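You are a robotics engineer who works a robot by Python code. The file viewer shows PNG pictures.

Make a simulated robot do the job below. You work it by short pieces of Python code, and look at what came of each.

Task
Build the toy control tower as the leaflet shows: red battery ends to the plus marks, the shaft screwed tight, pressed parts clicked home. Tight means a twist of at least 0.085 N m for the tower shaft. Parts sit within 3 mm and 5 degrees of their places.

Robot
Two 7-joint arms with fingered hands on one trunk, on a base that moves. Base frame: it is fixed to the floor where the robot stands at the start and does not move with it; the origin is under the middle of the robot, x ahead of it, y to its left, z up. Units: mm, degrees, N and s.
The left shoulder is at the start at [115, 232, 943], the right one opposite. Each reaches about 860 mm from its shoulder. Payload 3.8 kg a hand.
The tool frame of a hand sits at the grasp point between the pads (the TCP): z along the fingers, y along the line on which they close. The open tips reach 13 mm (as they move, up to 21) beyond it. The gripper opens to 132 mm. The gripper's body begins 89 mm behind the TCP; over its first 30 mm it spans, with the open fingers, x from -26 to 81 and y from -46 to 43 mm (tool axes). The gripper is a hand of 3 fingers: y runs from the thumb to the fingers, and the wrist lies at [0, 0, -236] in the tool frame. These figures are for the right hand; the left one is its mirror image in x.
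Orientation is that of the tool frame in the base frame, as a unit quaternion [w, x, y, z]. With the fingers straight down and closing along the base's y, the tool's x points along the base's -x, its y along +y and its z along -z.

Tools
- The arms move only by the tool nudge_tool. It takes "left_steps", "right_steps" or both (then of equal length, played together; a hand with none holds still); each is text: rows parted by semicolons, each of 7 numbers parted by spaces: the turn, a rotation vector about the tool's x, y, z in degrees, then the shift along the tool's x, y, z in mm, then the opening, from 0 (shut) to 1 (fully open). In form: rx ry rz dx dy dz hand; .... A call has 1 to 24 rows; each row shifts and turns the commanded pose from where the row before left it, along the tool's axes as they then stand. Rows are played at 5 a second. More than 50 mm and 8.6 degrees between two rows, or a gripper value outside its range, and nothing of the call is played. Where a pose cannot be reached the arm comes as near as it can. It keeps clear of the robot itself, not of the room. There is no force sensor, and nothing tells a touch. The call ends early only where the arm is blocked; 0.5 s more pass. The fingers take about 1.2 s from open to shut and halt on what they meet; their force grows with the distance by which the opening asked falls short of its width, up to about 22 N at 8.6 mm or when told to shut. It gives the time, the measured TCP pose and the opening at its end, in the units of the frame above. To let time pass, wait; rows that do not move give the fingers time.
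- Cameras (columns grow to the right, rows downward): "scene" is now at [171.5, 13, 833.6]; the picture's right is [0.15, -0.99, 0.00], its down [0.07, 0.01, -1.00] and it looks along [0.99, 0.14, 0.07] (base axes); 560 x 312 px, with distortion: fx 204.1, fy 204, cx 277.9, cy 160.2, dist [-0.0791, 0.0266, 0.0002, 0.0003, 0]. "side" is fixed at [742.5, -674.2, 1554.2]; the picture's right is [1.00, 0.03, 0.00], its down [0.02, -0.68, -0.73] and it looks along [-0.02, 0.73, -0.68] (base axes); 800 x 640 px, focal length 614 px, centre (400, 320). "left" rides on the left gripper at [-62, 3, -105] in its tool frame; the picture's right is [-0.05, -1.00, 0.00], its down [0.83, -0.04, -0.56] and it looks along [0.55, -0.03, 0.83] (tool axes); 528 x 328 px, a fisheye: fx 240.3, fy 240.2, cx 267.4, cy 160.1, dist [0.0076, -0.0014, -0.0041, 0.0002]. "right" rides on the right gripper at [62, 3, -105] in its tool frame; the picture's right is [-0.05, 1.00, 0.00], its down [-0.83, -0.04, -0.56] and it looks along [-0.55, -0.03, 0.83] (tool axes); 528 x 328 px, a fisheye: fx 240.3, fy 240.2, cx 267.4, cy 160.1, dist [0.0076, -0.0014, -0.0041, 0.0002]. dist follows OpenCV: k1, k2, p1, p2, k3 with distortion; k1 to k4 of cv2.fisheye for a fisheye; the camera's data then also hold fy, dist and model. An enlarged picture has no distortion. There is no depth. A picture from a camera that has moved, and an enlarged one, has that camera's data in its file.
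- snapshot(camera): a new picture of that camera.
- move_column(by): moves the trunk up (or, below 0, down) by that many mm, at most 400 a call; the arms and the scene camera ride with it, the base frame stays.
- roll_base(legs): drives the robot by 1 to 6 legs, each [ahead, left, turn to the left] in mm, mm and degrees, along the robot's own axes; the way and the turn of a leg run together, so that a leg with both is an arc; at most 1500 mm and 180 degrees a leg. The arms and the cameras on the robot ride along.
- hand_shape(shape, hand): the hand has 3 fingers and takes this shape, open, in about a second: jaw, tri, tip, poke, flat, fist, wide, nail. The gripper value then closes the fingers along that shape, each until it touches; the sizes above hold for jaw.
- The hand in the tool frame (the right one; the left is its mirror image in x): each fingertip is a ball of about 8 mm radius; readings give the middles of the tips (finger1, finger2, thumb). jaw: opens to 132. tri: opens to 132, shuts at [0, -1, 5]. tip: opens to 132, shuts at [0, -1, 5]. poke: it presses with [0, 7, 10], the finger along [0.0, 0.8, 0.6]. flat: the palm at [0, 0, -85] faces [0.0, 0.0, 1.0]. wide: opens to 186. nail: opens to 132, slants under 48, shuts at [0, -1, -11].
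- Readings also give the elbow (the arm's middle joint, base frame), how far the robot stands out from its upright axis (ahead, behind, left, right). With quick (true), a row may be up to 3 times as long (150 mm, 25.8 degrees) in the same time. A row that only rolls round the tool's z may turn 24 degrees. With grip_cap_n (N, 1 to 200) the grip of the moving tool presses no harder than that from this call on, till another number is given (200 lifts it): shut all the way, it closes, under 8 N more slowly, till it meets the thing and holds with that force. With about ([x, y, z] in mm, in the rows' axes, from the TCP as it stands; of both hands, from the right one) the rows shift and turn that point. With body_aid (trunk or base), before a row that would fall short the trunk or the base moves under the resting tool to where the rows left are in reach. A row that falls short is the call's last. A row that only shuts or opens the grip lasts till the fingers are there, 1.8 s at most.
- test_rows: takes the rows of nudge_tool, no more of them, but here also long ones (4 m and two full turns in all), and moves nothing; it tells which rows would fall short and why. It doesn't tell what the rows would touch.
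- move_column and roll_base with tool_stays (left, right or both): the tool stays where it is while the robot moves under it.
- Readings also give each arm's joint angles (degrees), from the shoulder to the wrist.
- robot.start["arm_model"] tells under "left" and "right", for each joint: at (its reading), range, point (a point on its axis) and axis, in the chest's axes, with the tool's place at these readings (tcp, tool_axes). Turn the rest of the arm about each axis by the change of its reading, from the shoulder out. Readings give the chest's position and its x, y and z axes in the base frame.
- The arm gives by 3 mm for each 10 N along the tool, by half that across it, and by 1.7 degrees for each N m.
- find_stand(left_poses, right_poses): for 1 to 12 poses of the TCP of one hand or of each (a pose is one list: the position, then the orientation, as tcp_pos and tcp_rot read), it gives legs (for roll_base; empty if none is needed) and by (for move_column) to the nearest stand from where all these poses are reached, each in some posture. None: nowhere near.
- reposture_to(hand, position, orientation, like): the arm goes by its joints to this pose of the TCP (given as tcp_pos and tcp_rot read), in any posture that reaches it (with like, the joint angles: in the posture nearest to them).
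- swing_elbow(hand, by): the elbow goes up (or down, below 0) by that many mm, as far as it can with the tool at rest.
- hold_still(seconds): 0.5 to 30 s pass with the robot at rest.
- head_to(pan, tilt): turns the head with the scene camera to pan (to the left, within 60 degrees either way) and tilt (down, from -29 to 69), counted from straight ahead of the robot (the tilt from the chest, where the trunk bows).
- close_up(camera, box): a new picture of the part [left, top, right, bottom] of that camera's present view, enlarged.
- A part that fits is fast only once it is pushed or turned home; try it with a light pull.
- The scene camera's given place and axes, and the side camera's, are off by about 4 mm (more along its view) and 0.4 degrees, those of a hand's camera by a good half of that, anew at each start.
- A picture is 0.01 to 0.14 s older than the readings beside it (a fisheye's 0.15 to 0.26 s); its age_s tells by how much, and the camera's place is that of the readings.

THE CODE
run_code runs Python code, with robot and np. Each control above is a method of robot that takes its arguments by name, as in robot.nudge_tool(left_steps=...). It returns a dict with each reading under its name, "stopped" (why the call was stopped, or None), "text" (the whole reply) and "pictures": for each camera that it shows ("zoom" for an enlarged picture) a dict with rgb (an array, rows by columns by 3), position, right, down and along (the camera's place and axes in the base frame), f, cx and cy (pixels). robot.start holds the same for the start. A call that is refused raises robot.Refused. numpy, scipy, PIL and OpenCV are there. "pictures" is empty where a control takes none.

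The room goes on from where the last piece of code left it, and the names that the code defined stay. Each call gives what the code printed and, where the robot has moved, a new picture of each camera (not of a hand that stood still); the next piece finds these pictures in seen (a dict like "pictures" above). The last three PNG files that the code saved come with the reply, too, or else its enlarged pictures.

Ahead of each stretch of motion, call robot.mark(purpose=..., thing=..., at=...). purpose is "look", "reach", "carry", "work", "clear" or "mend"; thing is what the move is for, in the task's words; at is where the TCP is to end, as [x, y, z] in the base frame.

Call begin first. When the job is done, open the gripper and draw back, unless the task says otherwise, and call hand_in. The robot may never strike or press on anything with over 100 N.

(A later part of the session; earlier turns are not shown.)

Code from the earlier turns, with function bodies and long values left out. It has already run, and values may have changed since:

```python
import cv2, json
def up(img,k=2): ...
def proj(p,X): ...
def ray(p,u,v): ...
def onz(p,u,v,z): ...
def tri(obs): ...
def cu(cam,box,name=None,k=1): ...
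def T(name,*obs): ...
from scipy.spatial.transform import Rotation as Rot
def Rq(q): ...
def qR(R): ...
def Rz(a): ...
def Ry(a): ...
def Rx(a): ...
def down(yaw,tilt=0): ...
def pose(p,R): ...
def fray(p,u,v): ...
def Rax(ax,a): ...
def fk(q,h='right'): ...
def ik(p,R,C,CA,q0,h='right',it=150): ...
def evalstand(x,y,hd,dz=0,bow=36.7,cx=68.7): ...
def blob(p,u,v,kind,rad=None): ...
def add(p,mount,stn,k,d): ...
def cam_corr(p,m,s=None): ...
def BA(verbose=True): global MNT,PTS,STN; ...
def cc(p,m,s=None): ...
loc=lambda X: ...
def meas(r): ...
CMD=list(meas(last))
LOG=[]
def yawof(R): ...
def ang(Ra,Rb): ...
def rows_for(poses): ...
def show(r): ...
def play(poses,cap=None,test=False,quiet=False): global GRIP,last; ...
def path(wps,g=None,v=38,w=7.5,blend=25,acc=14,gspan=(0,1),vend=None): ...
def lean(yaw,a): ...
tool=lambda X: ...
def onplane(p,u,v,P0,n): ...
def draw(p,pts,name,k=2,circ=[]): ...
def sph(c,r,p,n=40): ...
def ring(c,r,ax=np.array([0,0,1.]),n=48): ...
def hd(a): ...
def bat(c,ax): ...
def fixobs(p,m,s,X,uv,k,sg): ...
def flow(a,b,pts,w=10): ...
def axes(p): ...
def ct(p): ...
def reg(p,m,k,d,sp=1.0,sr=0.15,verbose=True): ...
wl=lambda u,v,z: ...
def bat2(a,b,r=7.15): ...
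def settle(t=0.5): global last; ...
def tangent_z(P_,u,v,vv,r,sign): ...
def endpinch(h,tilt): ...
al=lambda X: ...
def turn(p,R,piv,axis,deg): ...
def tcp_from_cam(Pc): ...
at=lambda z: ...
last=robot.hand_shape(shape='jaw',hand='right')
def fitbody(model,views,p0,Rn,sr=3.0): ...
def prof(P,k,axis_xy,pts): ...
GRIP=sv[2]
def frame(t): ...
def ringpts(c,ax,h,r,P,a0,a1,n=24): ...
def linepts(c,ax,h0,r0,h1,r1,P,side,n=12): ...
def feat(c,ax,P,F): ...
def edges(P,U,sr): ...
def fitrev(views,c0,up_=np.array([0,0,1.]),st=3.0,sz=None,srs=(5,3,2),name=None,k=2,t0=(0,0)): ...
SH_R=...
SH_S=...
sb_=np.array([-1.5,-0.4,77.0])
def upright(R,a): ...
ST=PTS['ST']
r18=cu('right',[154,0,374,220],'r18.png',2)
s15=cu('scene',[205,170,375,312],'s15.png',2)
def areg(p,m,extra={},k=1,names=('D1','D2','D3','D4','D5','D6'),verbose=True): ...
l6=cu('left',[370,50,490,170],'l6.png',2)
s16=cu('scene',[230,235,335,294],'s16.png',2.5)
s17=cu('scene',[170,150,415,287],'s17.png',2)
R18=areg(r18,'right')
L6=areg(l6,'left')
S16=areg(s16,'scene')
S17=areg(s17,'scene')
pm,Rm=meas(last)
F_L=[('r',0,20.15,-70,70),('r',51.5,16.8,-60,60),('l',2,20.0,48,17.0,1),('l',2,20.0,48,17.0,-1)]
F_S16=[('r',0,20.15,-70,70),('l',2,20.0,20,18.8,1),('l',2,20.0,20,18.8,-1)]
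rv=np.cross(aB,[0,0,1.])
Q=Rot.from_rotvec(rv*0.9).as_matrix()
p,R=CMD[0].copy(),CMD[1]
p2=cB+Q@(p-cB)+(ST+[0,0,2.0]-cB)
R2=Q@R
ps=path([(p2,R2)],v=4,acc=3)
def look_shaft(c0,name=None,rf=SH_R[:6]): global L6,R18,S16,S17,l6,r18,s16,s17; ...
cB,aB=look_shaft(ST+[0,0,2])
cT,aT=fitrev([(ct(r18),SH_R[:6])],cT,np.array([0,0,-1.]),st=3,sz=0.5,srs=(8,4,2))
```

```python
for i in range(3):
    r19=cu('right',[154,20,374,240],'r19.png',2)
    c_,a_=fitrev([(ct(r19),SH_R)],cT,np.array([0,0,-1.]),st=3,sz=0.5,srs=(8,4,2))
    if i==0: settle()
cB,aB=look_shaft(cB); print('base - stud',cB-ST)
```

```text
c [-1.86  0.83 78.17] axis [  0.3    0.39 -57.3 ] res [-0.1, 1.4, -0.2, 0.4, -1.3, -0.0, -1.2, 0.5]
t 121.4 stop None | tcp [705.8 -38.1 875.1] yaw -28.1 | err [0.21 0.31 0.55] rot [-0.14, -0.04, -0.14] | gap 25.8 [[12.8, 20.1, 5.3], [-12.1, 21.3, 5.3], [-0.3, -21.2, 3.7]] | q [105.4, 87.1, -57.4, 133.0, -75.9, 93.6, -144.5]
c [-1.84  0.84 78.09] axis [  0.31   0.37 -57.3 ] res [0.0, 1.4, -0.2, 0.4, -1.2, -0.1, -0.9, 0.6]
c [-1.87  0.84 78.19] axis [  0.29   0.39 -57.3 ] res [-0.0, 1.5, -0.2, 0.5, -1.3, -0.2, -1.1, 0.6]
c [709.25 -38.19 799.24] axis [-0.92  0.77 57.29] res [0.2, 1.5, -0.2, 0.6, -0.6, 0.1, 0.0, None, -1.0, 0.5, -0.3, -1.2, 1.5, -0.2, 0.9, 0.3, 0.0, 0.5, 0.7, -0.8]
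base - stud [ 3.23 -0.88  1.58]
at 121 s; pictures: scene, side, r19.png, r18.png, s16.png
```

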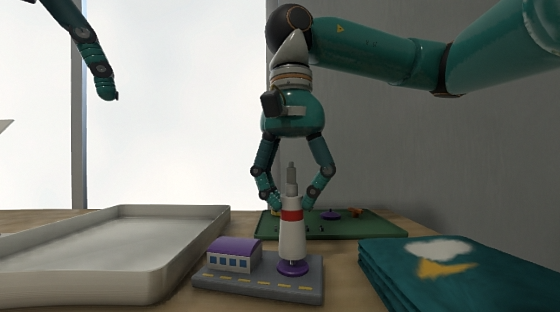

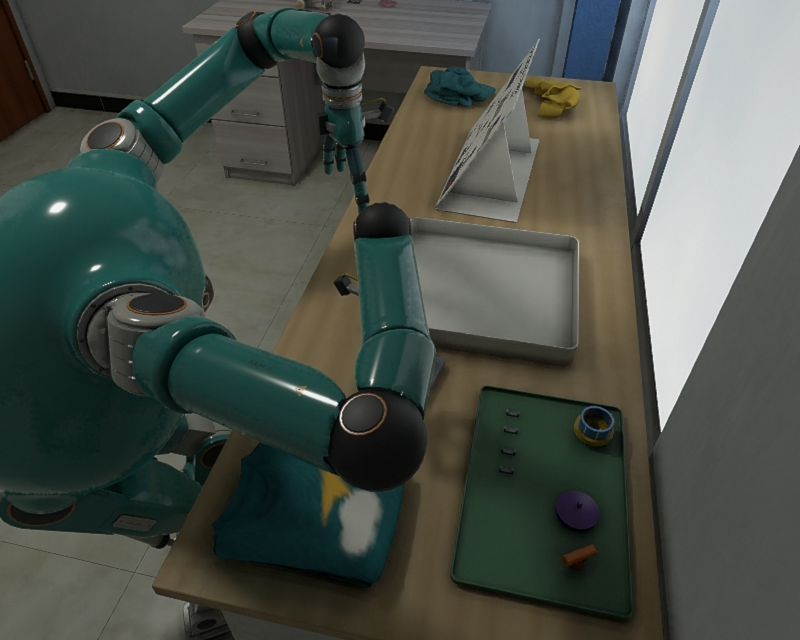

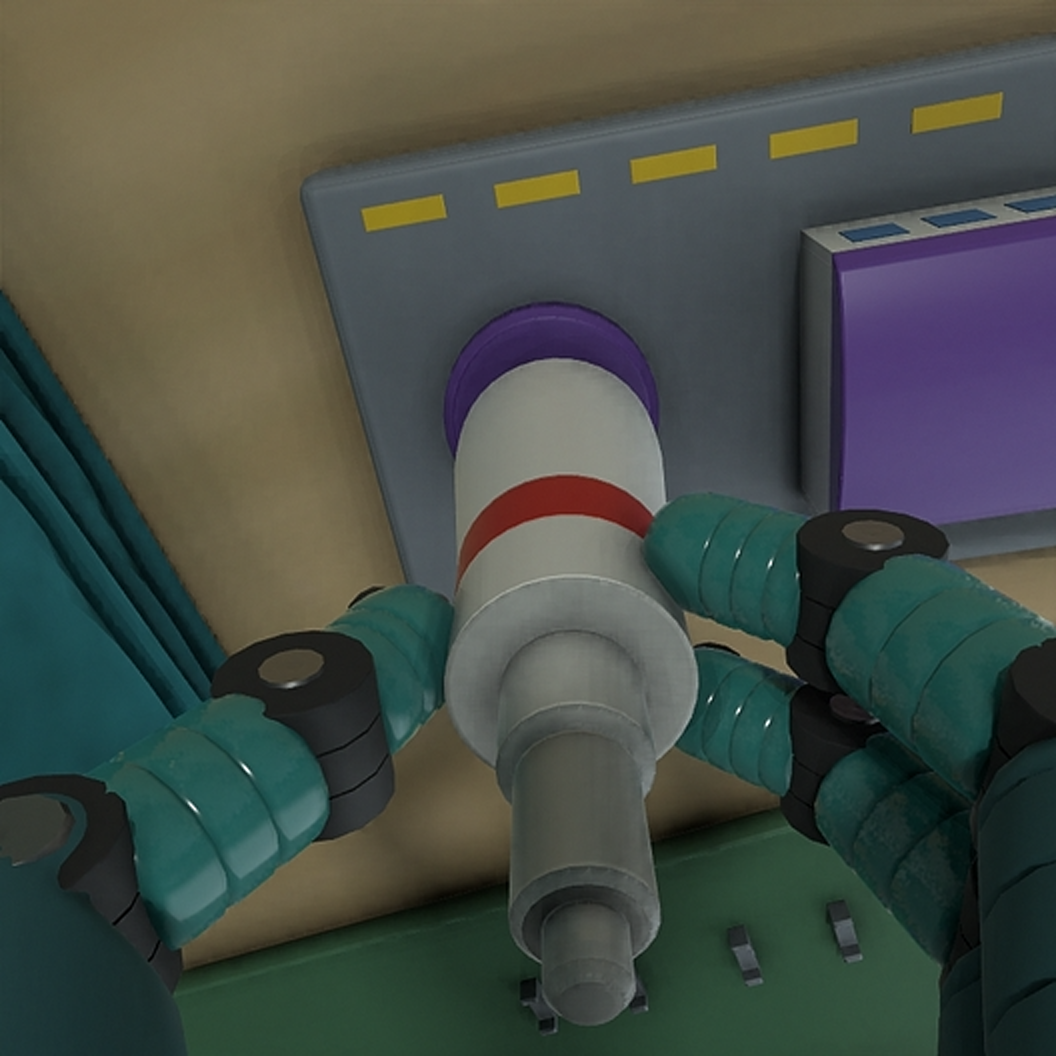

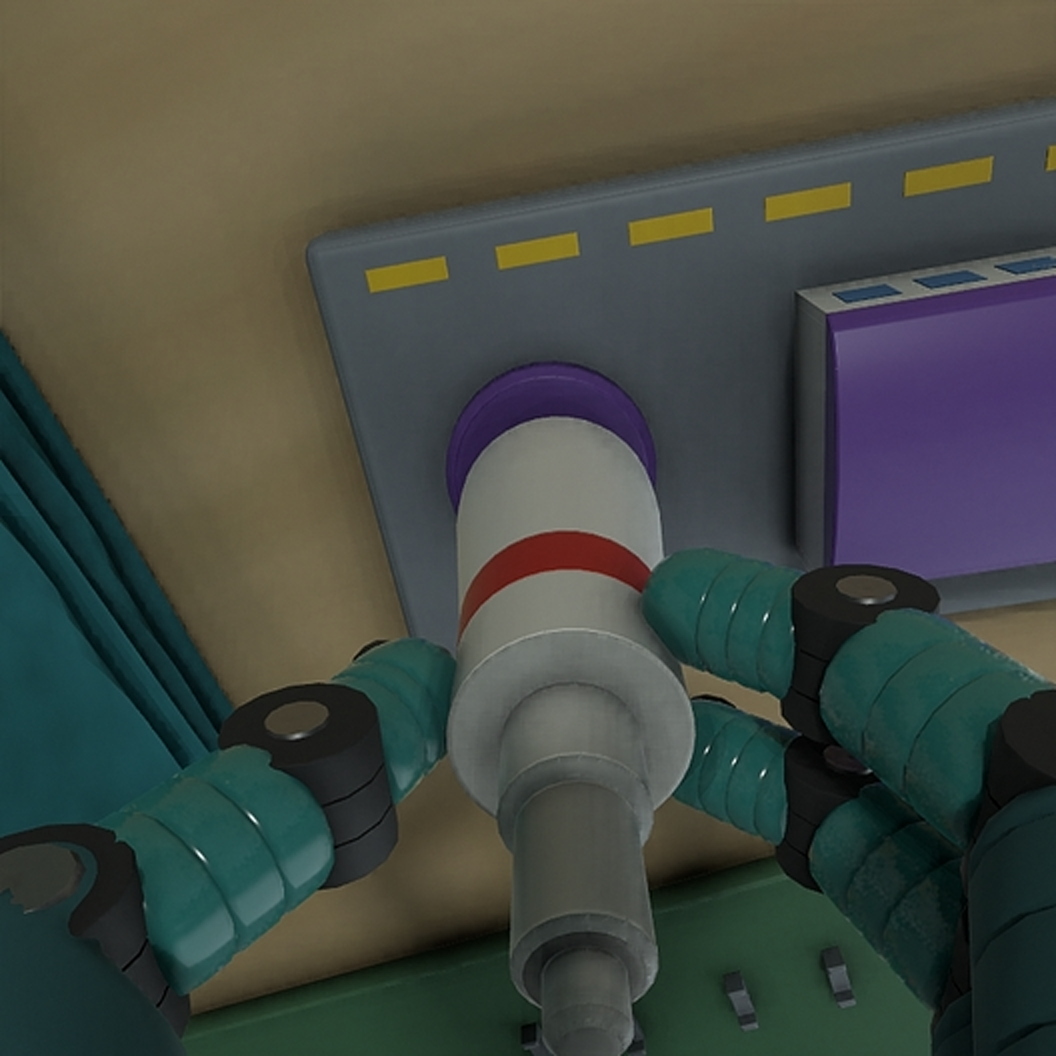

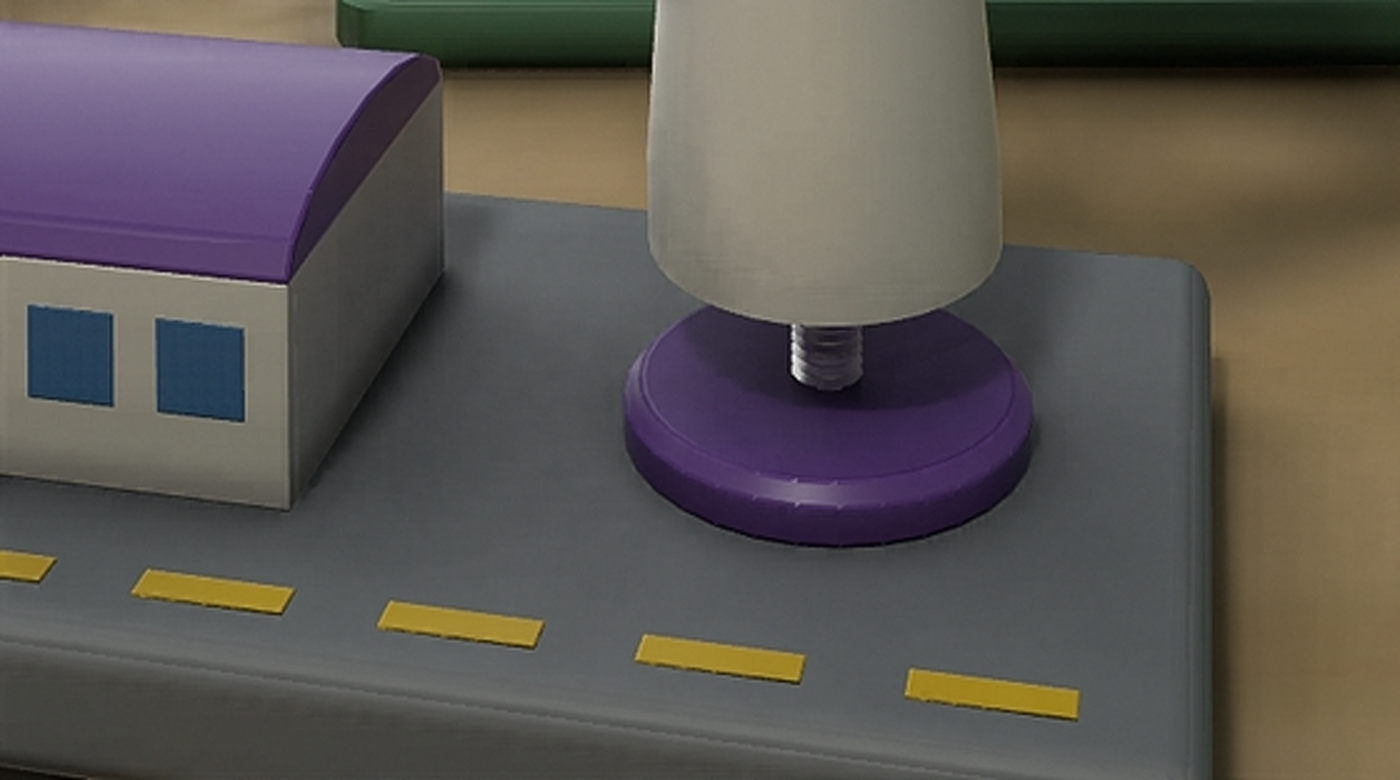

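```python
for vv in ([(R18,SH_R[:6]),(S16,F_S16),(S17,SH_S)],[(L6,F_L),(S16,F_S16),(S17,SH_S)]):
    c_,a_=fitrev(vv,cB,st=3,srs=(4,2,2)); print('  ',c_-ST)
pm,Rm=meas(last); print(pm+Rm@cT-ST, Rm@aT*57.3)
for r_ in (23.0,23.4):
    cD,aD=fitrev([(R18,[('r',0,r_,-80,80)]),(L6,[('r',0,r_,-70,70)]),(S16,[('r',0,r_,-70,70),('l',1,r_,3,r_,1),('l',1,r_,3,r_,-1)])],np.r_[ST[:2],778.8],st=0.05,sz=0.3,srs=(3,2,2))
```

```text
c [709.29 -38.18 799.07] axis [-0.49  0.58 57.29] res [-0.0, 0.3, -0.7, -0.2, -1.3, 0.2, -0.3, -1.2, 1.3, -0.2, 0.8, 0.0, 0.0, 0.6, 0.7, -0.5]
   [ 3.28 -0.87  1.42]
c [708.7  -37.89 799.29] axis [-0.25  0.61 57.3 ] res [0.3, 1.8, -0.4, 1.1, -0.2, -1.4, 1.2, -0.2, 0.5, -0.2, -0.3, 0.3, 0.3, -1.0]
   [ 2.69 -0.58  1.64]
[ 2.69 -1.4  -0.66] [-0.71  0.8  57.29]
c [706.1  -37.53 778.91] axis [-0.01  0.   57.3 ] res [-0.0, 0.5, 0.0, 0.1, 0.1]
c [706.47 -37.9  778.89] axis [-0.01  0.01 57.3 ] res [-0.0, 0.5, -0.3, 0.0, -0.2]
at 121 s; pictures: none, as the robot has not moved
```

```python
p=CMD[0].copy(); Rv=down(332)
q=p+[-2.25,0.4,0]
play([(q,Rv,GRIP),(q+[0,0,-1],Rv,GRIP),(q+[0,0,-3],Rv,GRIP),(q+[0,0,-5],Rv,GRIP)]); settle()
cB,aB=look_shaft(ST+[0,0,-2]); print('base - stud',cB-ST)
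cT,aT=fitrev([(ct(r18),SH_R[:6])],cT,np.array([0,0,-1.]),st=3,sz=0.5,srs=(8,4,2))
```

```text
t 122.6 stop None | tcp [702.8 -38.6 869.9] yaw -28.1 | err [-0.54 -0.59  0.35] rot [-0.25, -0.06, -0.13] | gap 25.8 [[12.8, 20.1, 5.3], [-12.1, 21.3, 5.3], [-0.3, -21.2, 3.7]] | q [104.7, 87.0, -57.6, 133.4, -76.2, 92.9, -144.3]
t 123.1 stop None | tcp [703.  -38.6 869.8] yaw -28.1 | err [-0.34 -0.59  0.25] rot [-0.25, -0.06, -0.13] | gap 25.8 [[12.8, 20.1, 5.3], [-12.1, 21.3, 5.3], [-0.3, -21.2, 3.7]] | q [104.7, 87.0, -57.6, 133.4, -76.2, 92.9, -144.3]
c [706.01 -37.9  793.98] axis [-0.56  0.65 57.29] res [0.2, 1.5, -0.5, 0.7, -0.5, 0.2, -0.0, None, -0.8, 0.6, -0.2, -0.9, 1.6, -0.2, 0.8, 0.3, 0.0, 0.5, 1.0, -0.8]
base - stud [-0.01 -0.6  -3.68]
c [-1.92  0.96 77.95] axis [  0.4    0.27 -57.3 ] res [-0.0, 1.5, -0.3, 0.3, -0.5, 0.4]
at 123 s; pictures: scene, right, side, r18.png, s16.png
```

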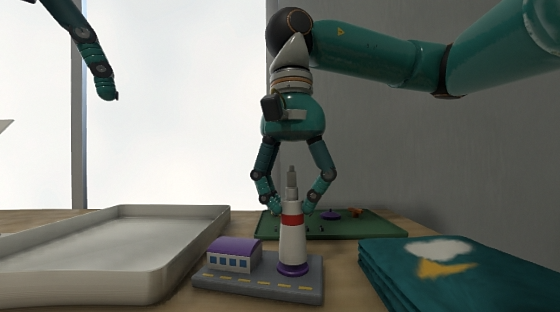

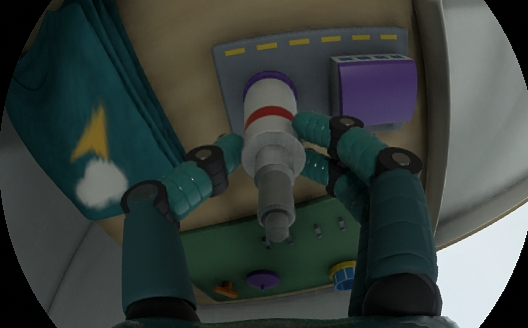

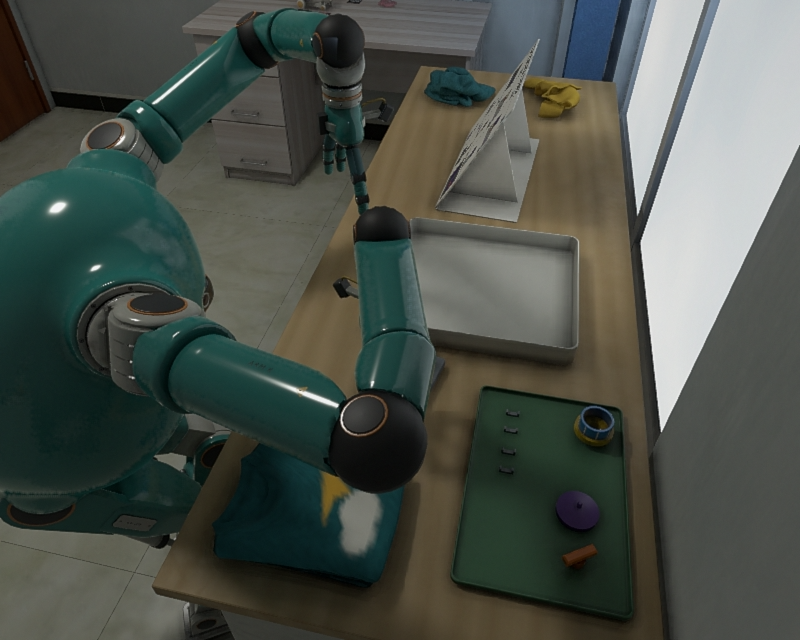

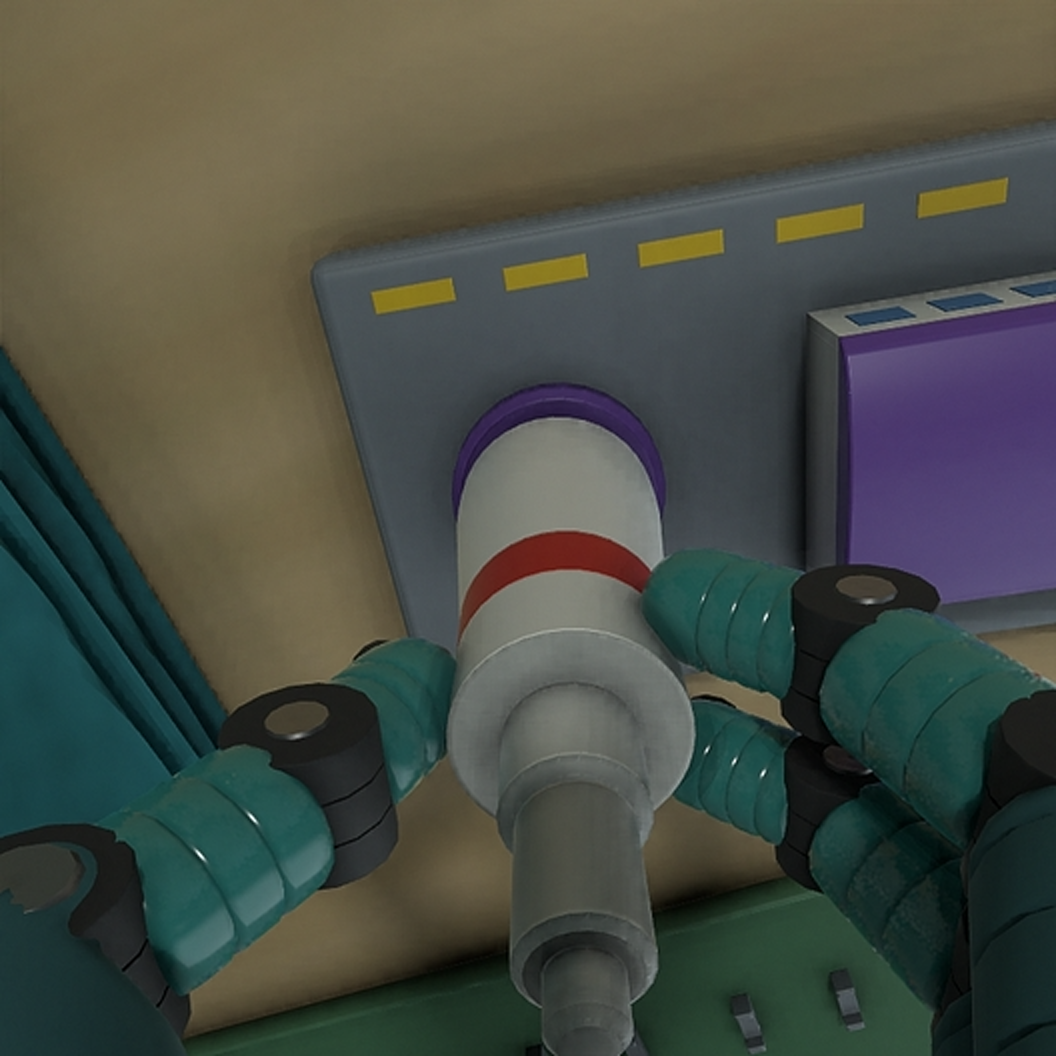

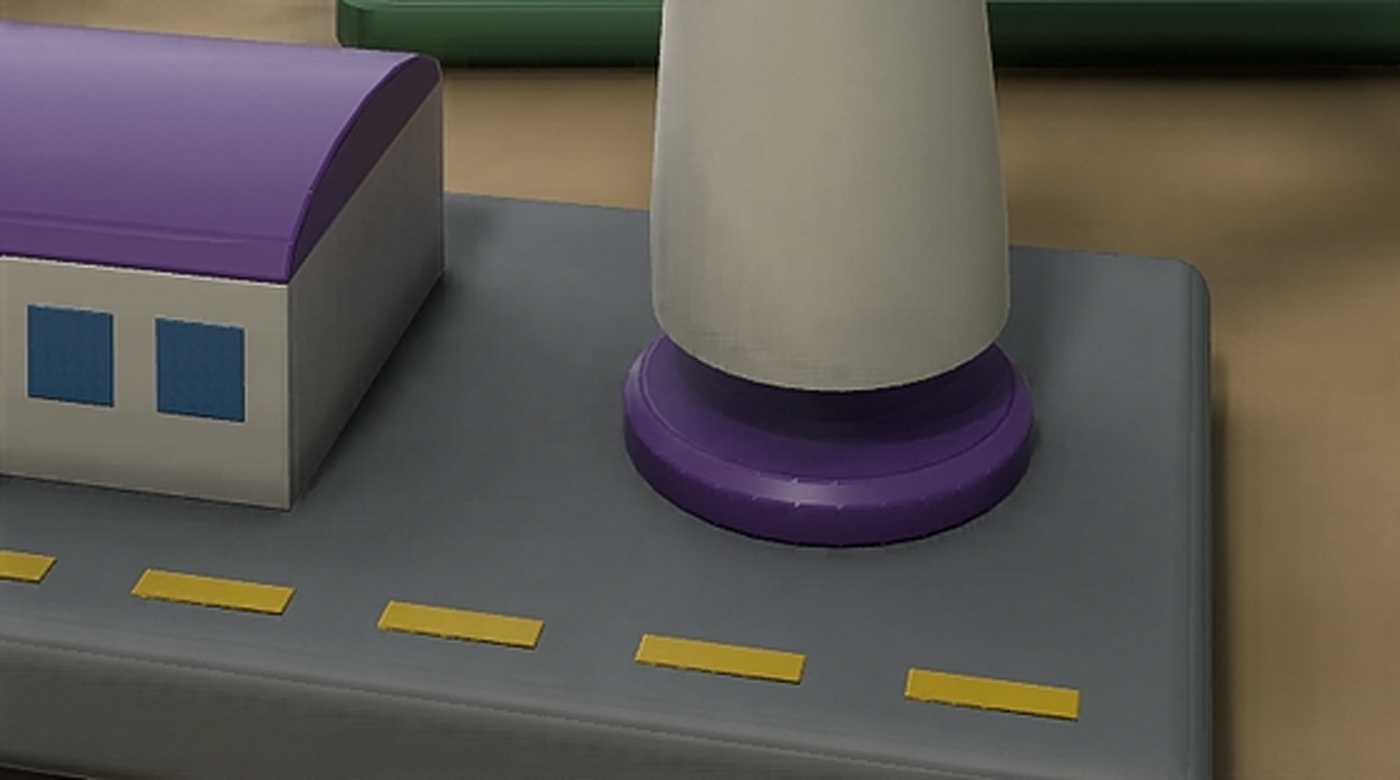

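```python
p=CMD[0].copy()
play([(p+[0.2,0,-2],Rv,GRIP),(p+[0.4,0,-4],Rv,GRIP),(p+[0.5,0,-5.5],Rv,GRIP)]); settle()
cB,aB=look_shaft(ST+[0,0,-7]); print('base - stud',cB-ST)
cT,aT=fitrev([(ct(r18),SH_R[:6])],cT,np.array([0,0,-1.]),st=3,sz=1.5,srs=(8,4,2))
```

```text
t 123.8 stop None | tcp [704.2 -38.9 865.4] yaw -28.1 | err [ 0.36 -0.89  1.35] rot [-0.25, -0.06, -0.13] | gap 25.7 [[12.8, 20.1, 5.3], [-11.7, 21.0, 3.6], [-0.3, -21.2, 3.7]] | q [104.0, 87.0, -57.9, 133.5, -76.9, 92.5, -144.5]
t 124.3 stop None | tcp [704.2 -38.8 865.5] yaw -28.1 | err [ 0.36 -0.79  1.45] rot [-0.25, -0.06, -0.13] | gap 25.7 [[12.8, 20.1, 5.3], [-11.7, 21.0, 3.6], [-0.3, -21.2, 3.7]] | q [104.0, 87.0, -57.9, 133.5, -76.9, 92.4, -144.4]
c [706.05 -37.51 789.01] axis [-0.06 -0.04 57.3 ] res [0.2, 1.5, -0.5, 0.4, -0.1, 0.2, 0.0, None, -0.8, 0.6, -0.4, -1.2, 1.5, -0.2, 1.0, 0.5, 0.0, 0.5, 0.7, -0.8]
base - stud [ 0.04 -0.2  -8.65]
c [-0.96  1.29 78.02] axis [ -0.35  -0.15 -57.3 ] res [-0.0, 1.4, -0.4, 0.2, -0.3, 0.4]
at 124 s; pictures: scene, right, side, r18.png, s16.png
```

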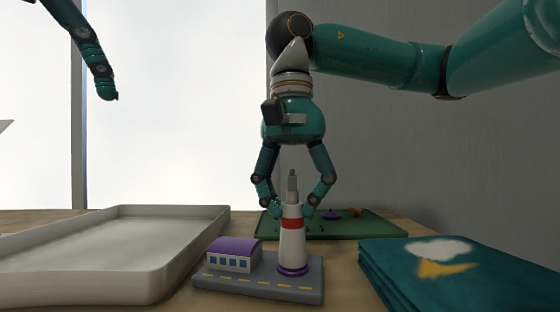

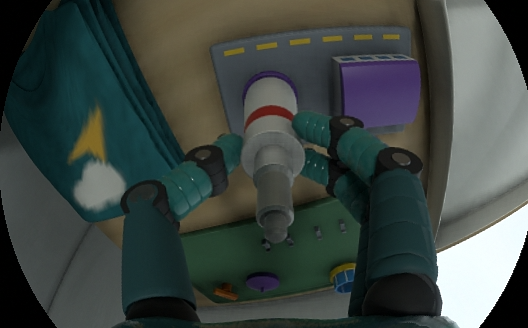

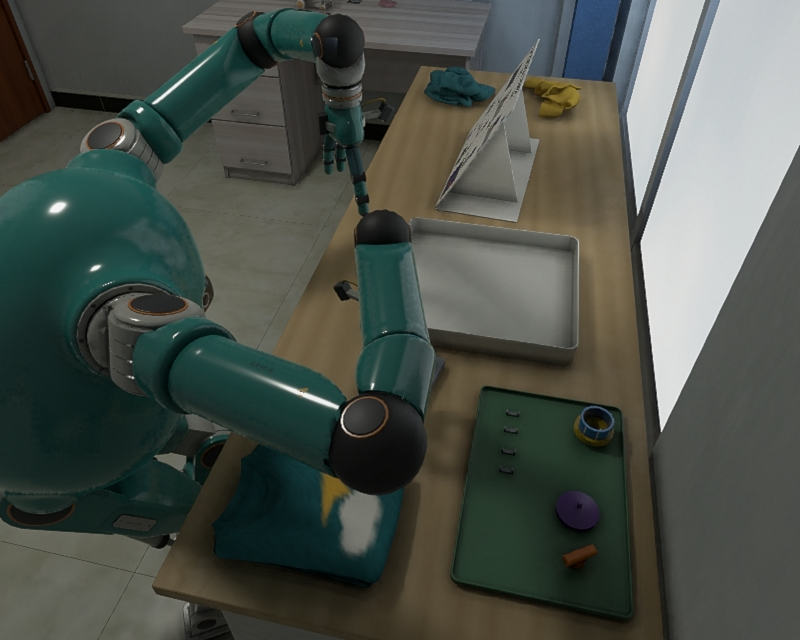

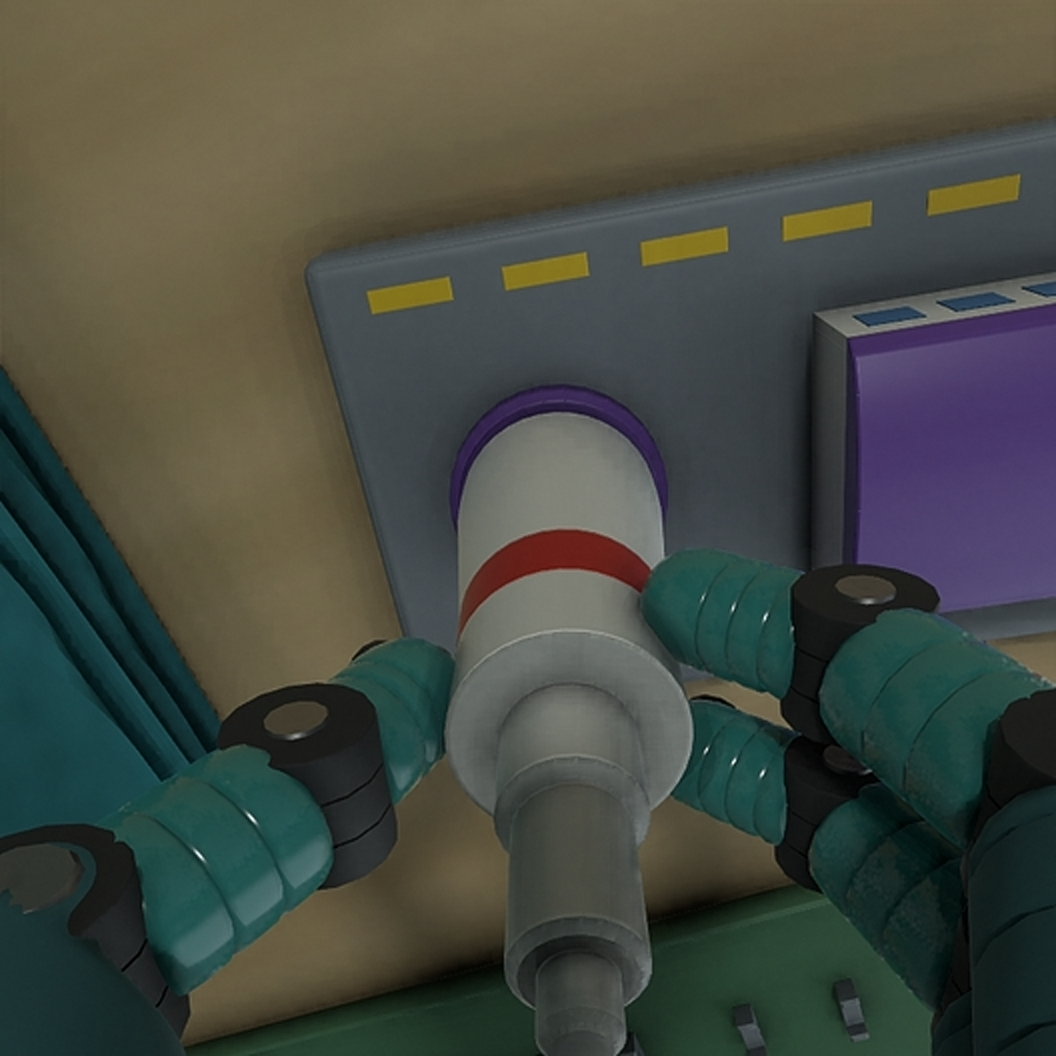

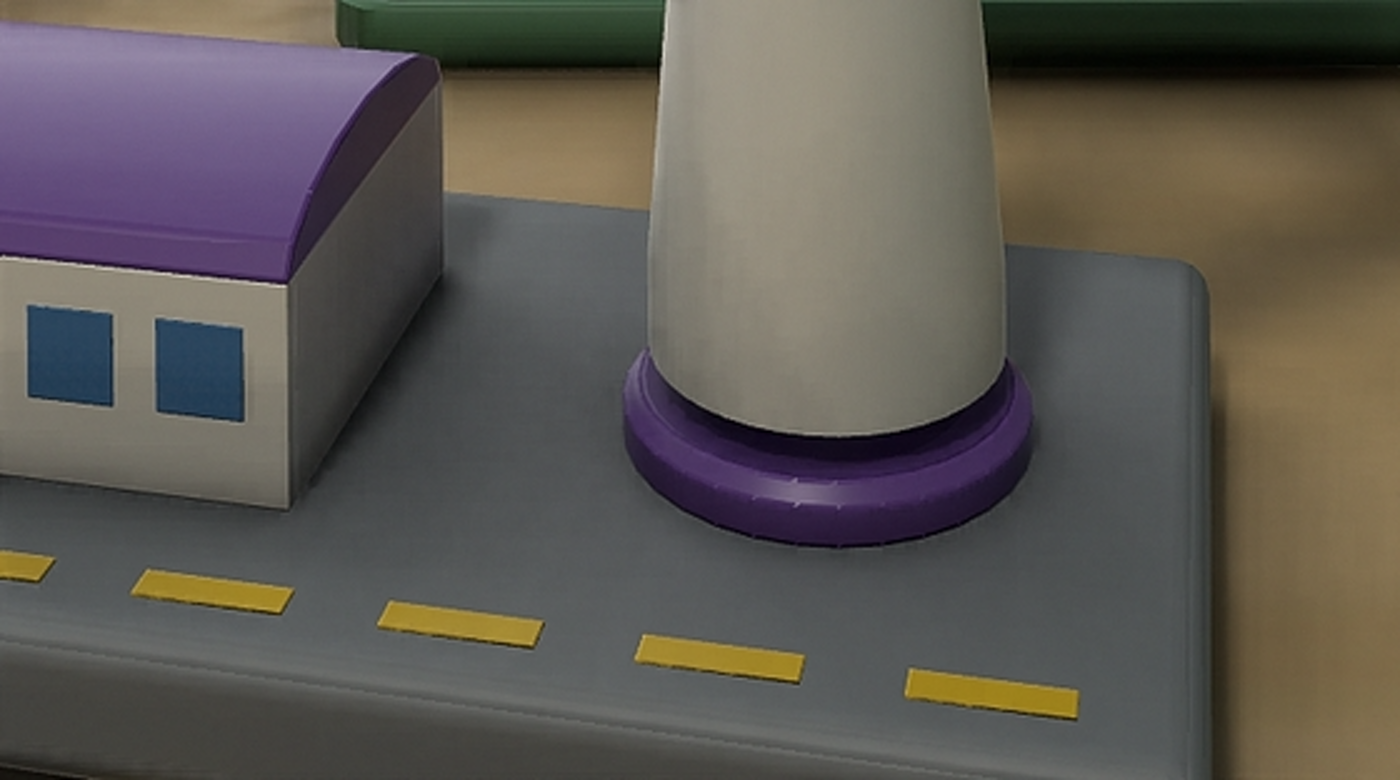

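```python
robot.mark(purpose='work',thing='tower shaft',at=[705,-38,861])
AB=np.array([-0.4,1.4,0.])
def roll(rows,cap=None,quiet=False):
    """rows: (deg about tool z, dz along tool z, opening), about AB"""
    global last,GRIP
    s='; '.join(f'0 0 {a:.3f} 0 0 {dz:.3f} {g:.4f}' for a,dz,g in rows)
    kw={} if cap is None else {'grip_cap_n':cap}
    r=robot.nudge_tool(right_steps=s,about=AB.tolist(),**kw)
    p,R=CMD[0].copy(),CMD[1]
    for a,dz,g in rows:
        c=p+R@AB+R[:,2]*dz; R=R@Rot.from_rotvec([0,0,np.radians(a)]).as_matrix(); p=c-R@AB
    CMD[0],CMD[1]=p,R; GRIP=rows[-1][2]; last=r; LOG.append(r)
    if not quiet or r['stopped']: show(r)
    if r['stopped']: print(r['text'])
    return r
try:
    roll([(5,1.3,GRIP),(14,0,GRIP),(20,0,GRIP),(22,0,GRIP),(22,0,GRIP),(20,0,GRIP),(12,0,GRIP),(5,0,GRIP)]); settle()
    cB,aB=look_shaft(cB); print('base - stud',cB-ST)
    cT,aT=fitrev([(ct(r18),SH_R[:6])],cT,np.array([0,0,-1.]),st=3,sz=1.5,srs=(8,4,2))
except robot.Refused as e: print('refused',e)
```

```text
t 126.2 stop None | tcp [705.1 -35.3 863.8] yaw -148.1 | err [0.65 0.26 1.05] rot [-0.03, 0.11, -0.06] | gap 26.8 [[12.8, 20.1, 5.3], [-11.7, 21.0, 3.6], [-0.3, -21.2, 3.7]] | q [107.9, 87.4, -62.8, 133.1, -76.6, 90.5, -25.0]
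t 126.7 stop None | tcp [705.2 -35.3 863.8] yaw -148.0 | err [0.75 0.26 1.05] rot [-0.03, 0.11, 0.05] | gap 26.8 [[12.8, 20.1, 5.3], [-11.7, 21.0, 3.6], [-0.3, -21.2, 3.7]] | q [107.9, 87.4, -62.8, 133.1, -76.6, 90.5, -25.2]
c [705.75 -37.46 788.68] axis [ 0.03  0.19 57.3 ] res [0.0, 1.3, -0.7, -0.0, -0.1, 0.1, 0.1, 0.3, -0.5, 1.1, -0.2, -1.3, 1.3, -0.2, 0.8, 0.3, -0.1, 0.5, -0.5, 0.0]
base - stud [-0.26 -0.15 -8.98]
c [-1.21  1.29 77.78] axis [ -0.31  -0.05 -57.3 ] res [-0.0, 1.4, -0.6, 0.3, -0.4, 0.7]
at 127 s; pictures: scene, right, side, r18.png, s16.png
```

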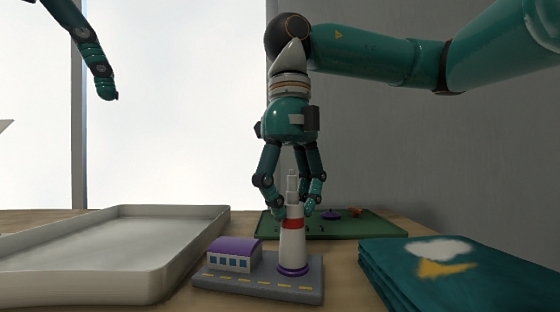

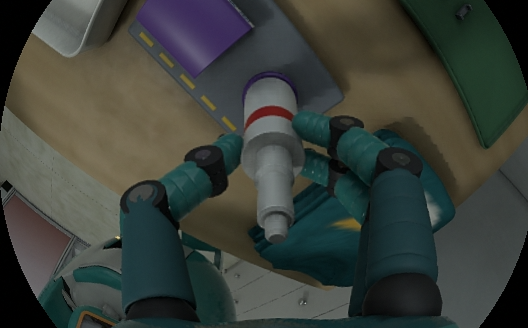

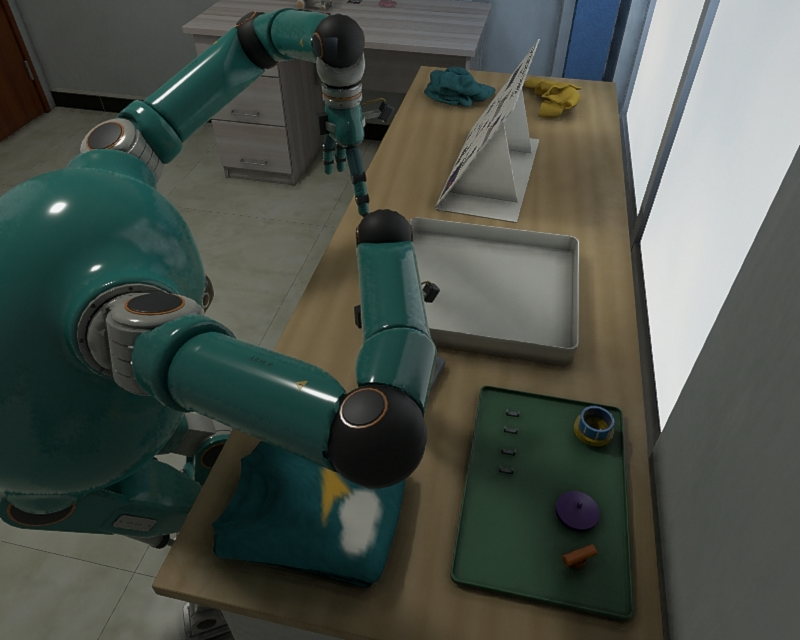

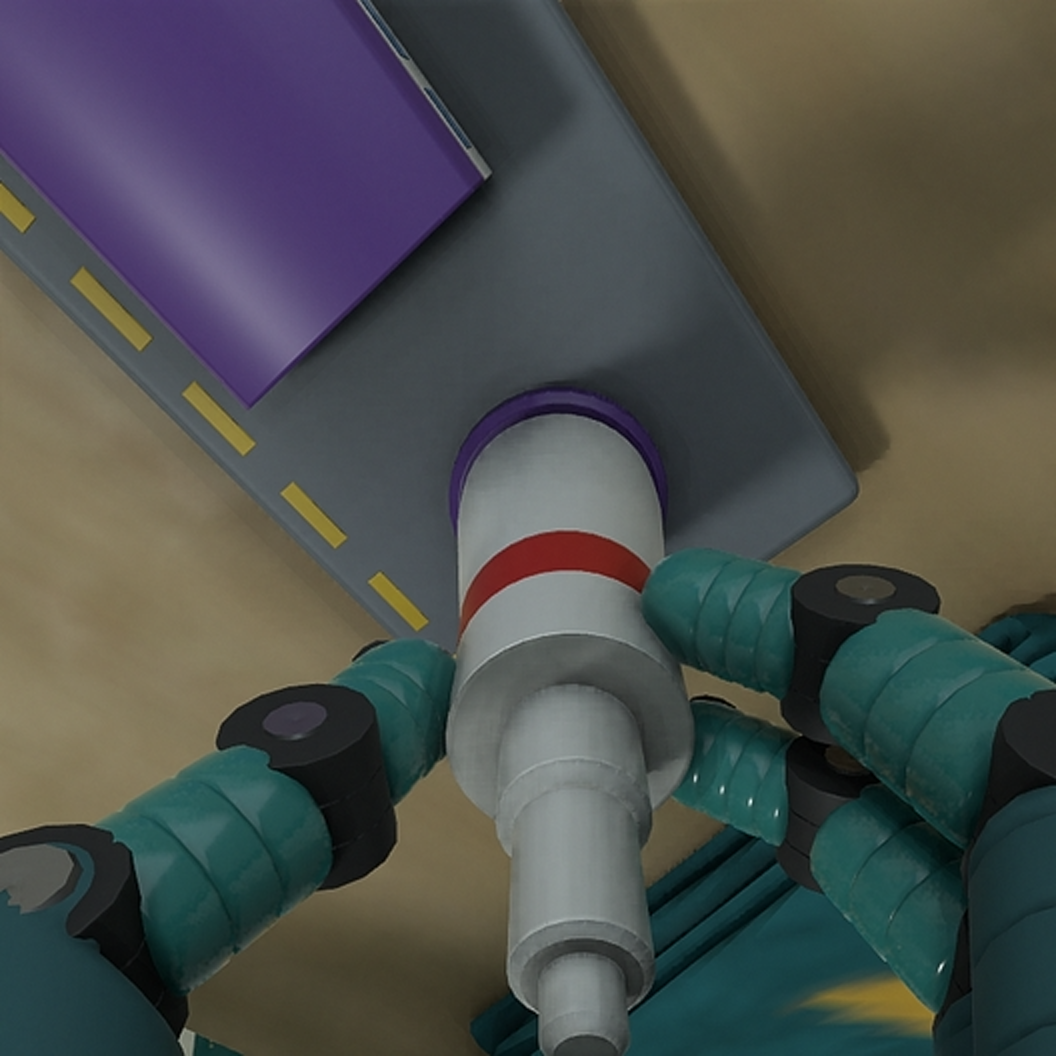

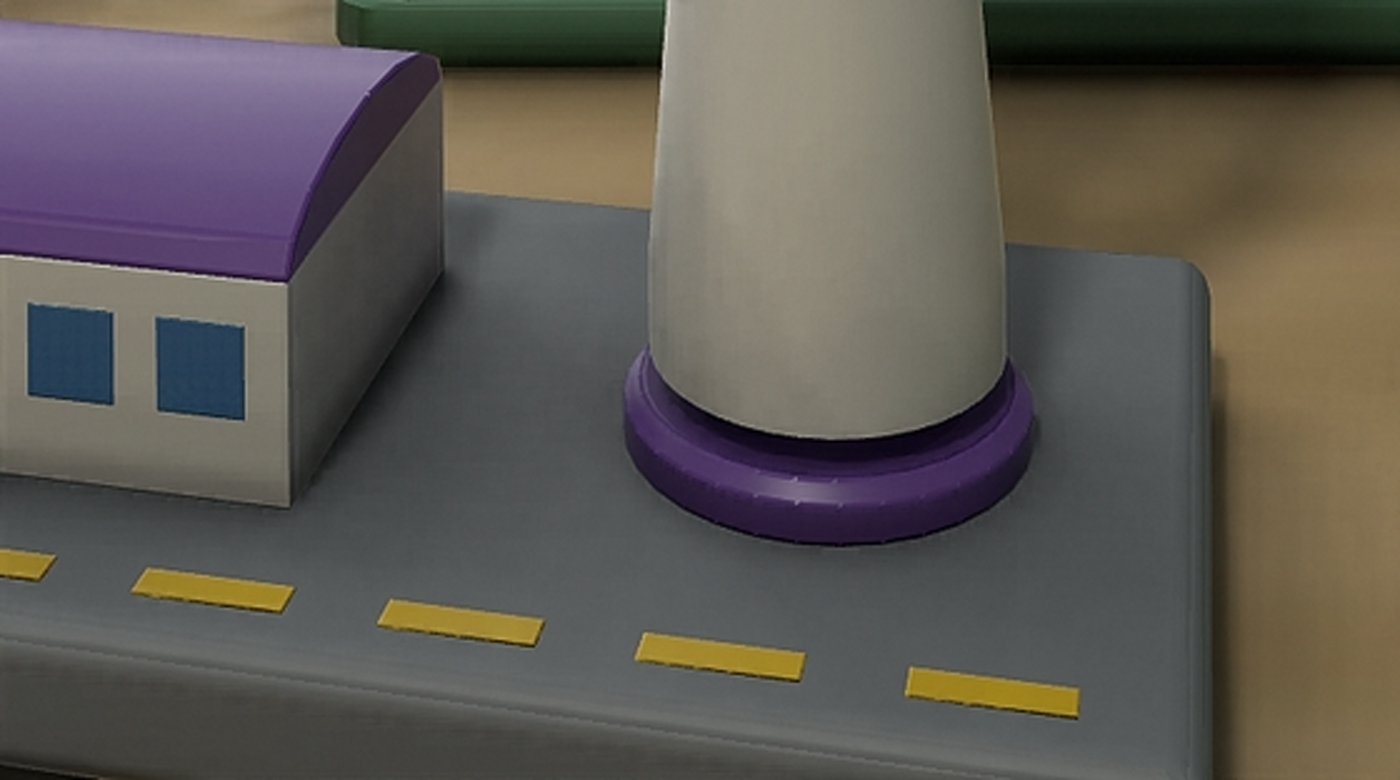

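```python
AX=np.array([706.0,-37.45])
def zfront(P,u,v,r):
    d=ray(P,u,v); o=P['position']; a=d[:2]@d[:2]; b=2*d[:2]@(o[:2]-AX); c=(o[:2]-AX)@(o[:2]-AX)-r*r
    t=(-b-np.sqrt(b*b-4*a*c))/(2*a); return (o+t*d)[2]
def basez(P,z0,r=20.15):
    z=z0
    for sr in (5,2):
        U=proj(P,ringpts(np.r_[AX,z],np.array([0,0,1.]),0,r,P,-35,35,30)); E,N,ok=edges(P,U,sr)
        z=np.median([zfront(P,e[0],e[1],r) for e in E[ok]])
    return z
print('disc top by stud foot',zfront(S16,826/2.5,389/2.5,4.0),' base',basez(S16,788.6))
r=roll([(5,0.8,GRIP),(14,0,GRIP)]+[(22,0,GRIP)]*7+[(12,0,GRIP),(4,0,GRIP)]); settle()
s16=cu('scene',[230,235,335,294],'s16.png',2.5); S16=areg(s16,'scene'); print('base',basez(S16,788))
```

```text
disc top by stud foot 785.2315620201553  base 788.4627793655528
t 129.2 stop None | tcp [705.3 -39.7 863.1] yaw 23.0 | err [ 0.27 -1.29  1.15] rot [-0.16, 0.2, -0.04] | gap 26.7 [[12.8, 20.1, 5.3], [-11.7, 20.6, 4.2], [-0.3, -21.2, 3.7]] | q [115.2, 89.2, -72.1, 133.4, -76.0, 87.1, 162.8]
t 129.7 stop None | tcp [705.3 -39.7 863.2] yaw 23.0 | err [ 0.27 -1.29  1.25] rot [-0.16, 0.2, -0.04] | gap 26.7 [[12.8, 20.1, 5.3], [-11.7, 20.6, 4.2], [-0.3, -21.2, 3.7]] | q [115.2, 89.2, -72.1, 133.4, -76.0, 87.1, 162.7]
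['D3', 'D4', 'D5', 'D6']
reg scene dpos [-0.02 -0.14 -0.11] drot [-0.02, -0.01, -0.04] maxres 0.1
base 787.7995474927338
at 130 s; pictures: scene, right, side, s16.png
```

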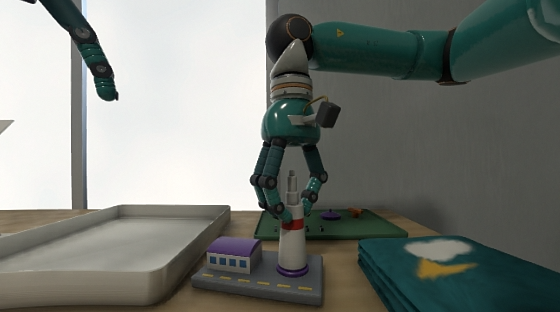

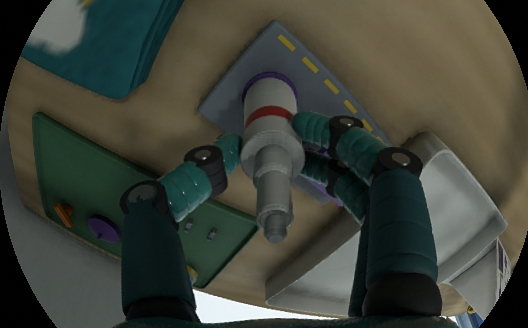

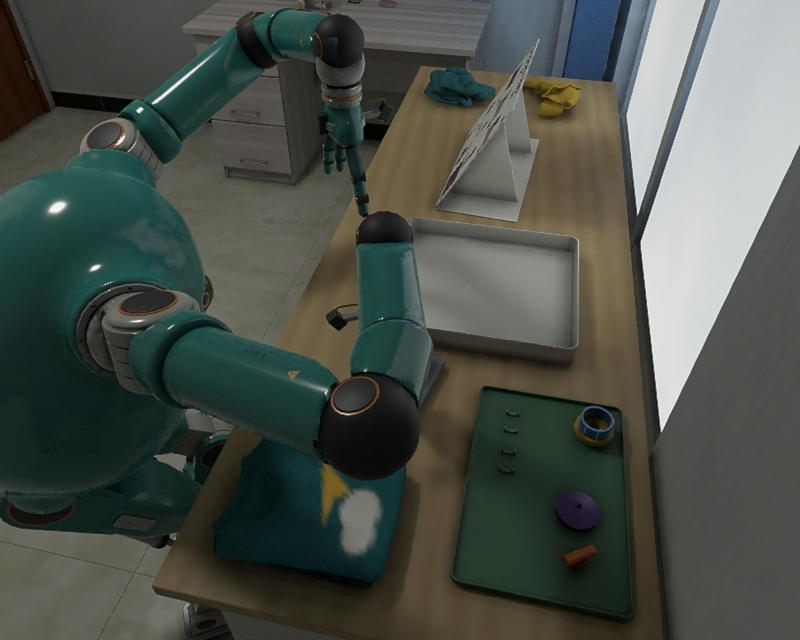

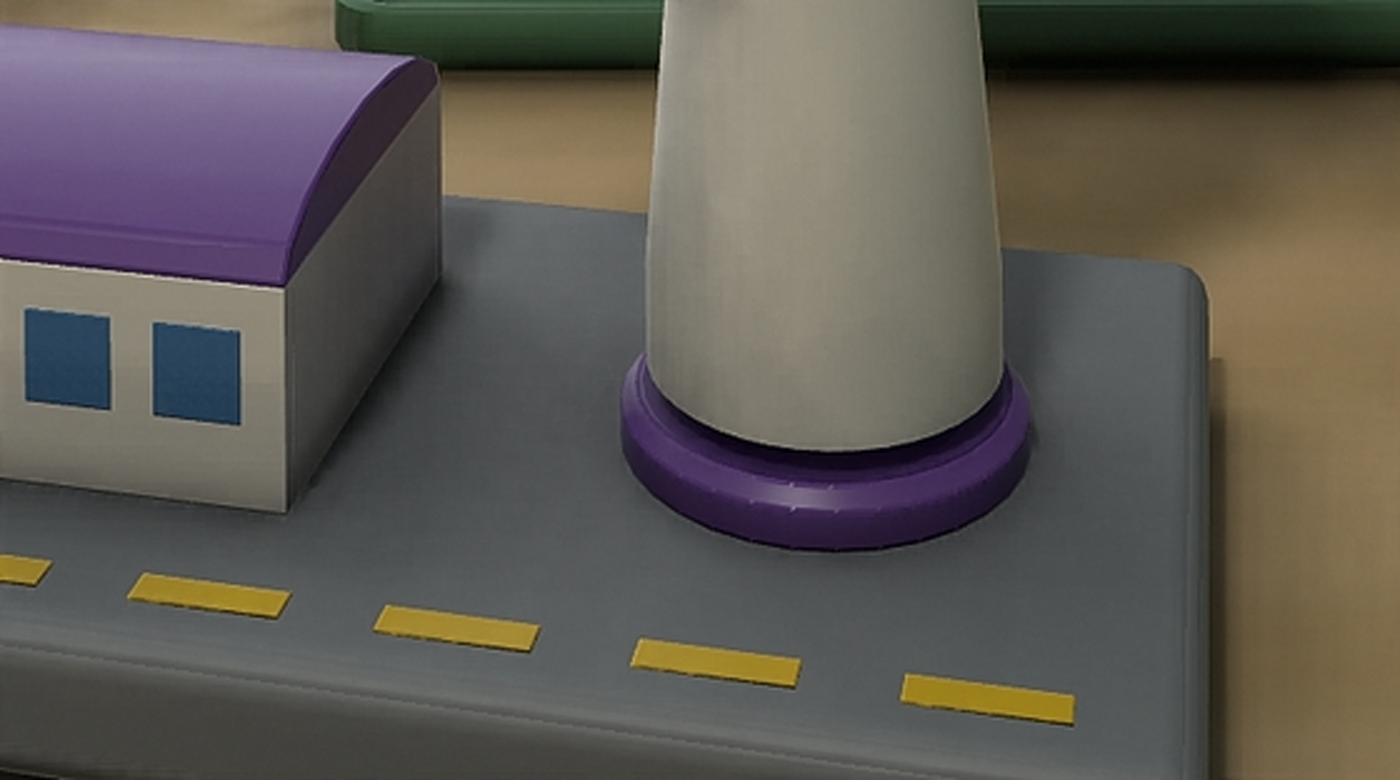

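```python
def back(tot):
    n=int(np.ceil((tot-30)/23.8)); a=(tot-30)/n
    return [(0,0,0.35),(-8,-0.8,0.35)]+[(-a,0,0.35)]*n+[(-15,0,0.35),(-7,0,0.33),(0,0,0.12)]
def fwd(tot,dz=1.8,top=22):
    n=int(np.ceil((tot-36)/top)); a=(tot-36)/n
    return [(5,dz,0.12),(14,0,0.12)]+[(a,0,0.12)]*n+[(12,0,0.12),(5,0,0.12)]
def gap():
    global s16,S16
    s16=cu('scene',[230,235,335,294],'s16.png',2.5); S16=areg(s16,'scene'); z=basez(S16,gap.z); gap.z=z; print('base z %.2f'%z)
gap.z=787.8
roll(back(320)); roll(fwd(320)); settle(); gap.z=786.7; gap()
```

```text
t 135.4 stop None | tcp [703.2 -38.2 861.9] yaw -17.0 | err [-0.86 -0.01 -0.85] rot [-0.02, -0.11, -0.02] | gap 27.9 [[12.0, 19.8, 4.7], [-12.7, 21.2, 4.7], [0.7, -20.9, 2.5]] | q [102.5, 86.9, -56.9, 133.6, -77.5, 92.3, -155.6]
t 139.3 stop None | tcp [704.  -39.9 861.5] yaw 22.8 | err [-1.03 -1.49  0.55] rot [-0.27, 0.18, -0.16] | gap 26.9 [[11.7, 19.7, 4.9], [-12.7, 21.2, 4.7], [0.0, -20.8, 3.1]] | q [114.5, 88.9, -71.9, 133.6, -76.6, 86.9, 163.1]
t 139.8 stop None | tcp [704.  -39.7 861.7] yaw 23.0 | err [-1.03 -1.29  0.75] rot [-0.25, 0.07, -0.04] | gap 25.9 [[11.7, 19.7, 4.9], [-12.1, 19.5, 3.8], [0.0, -20.8, 3.1]] | q [114.4, 88.9, -71.9, 133.6, -76.6, 86.9, 163.0]
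['D3', 'D4', 'D5', 'D6']
reg scene dpos [ 0.03 -0.23  0.06] drot [-0.01, -0.04, -0.11] maxres 0.2
base z 786.70
at 140 s; pictures: scene, side, s16.png
```

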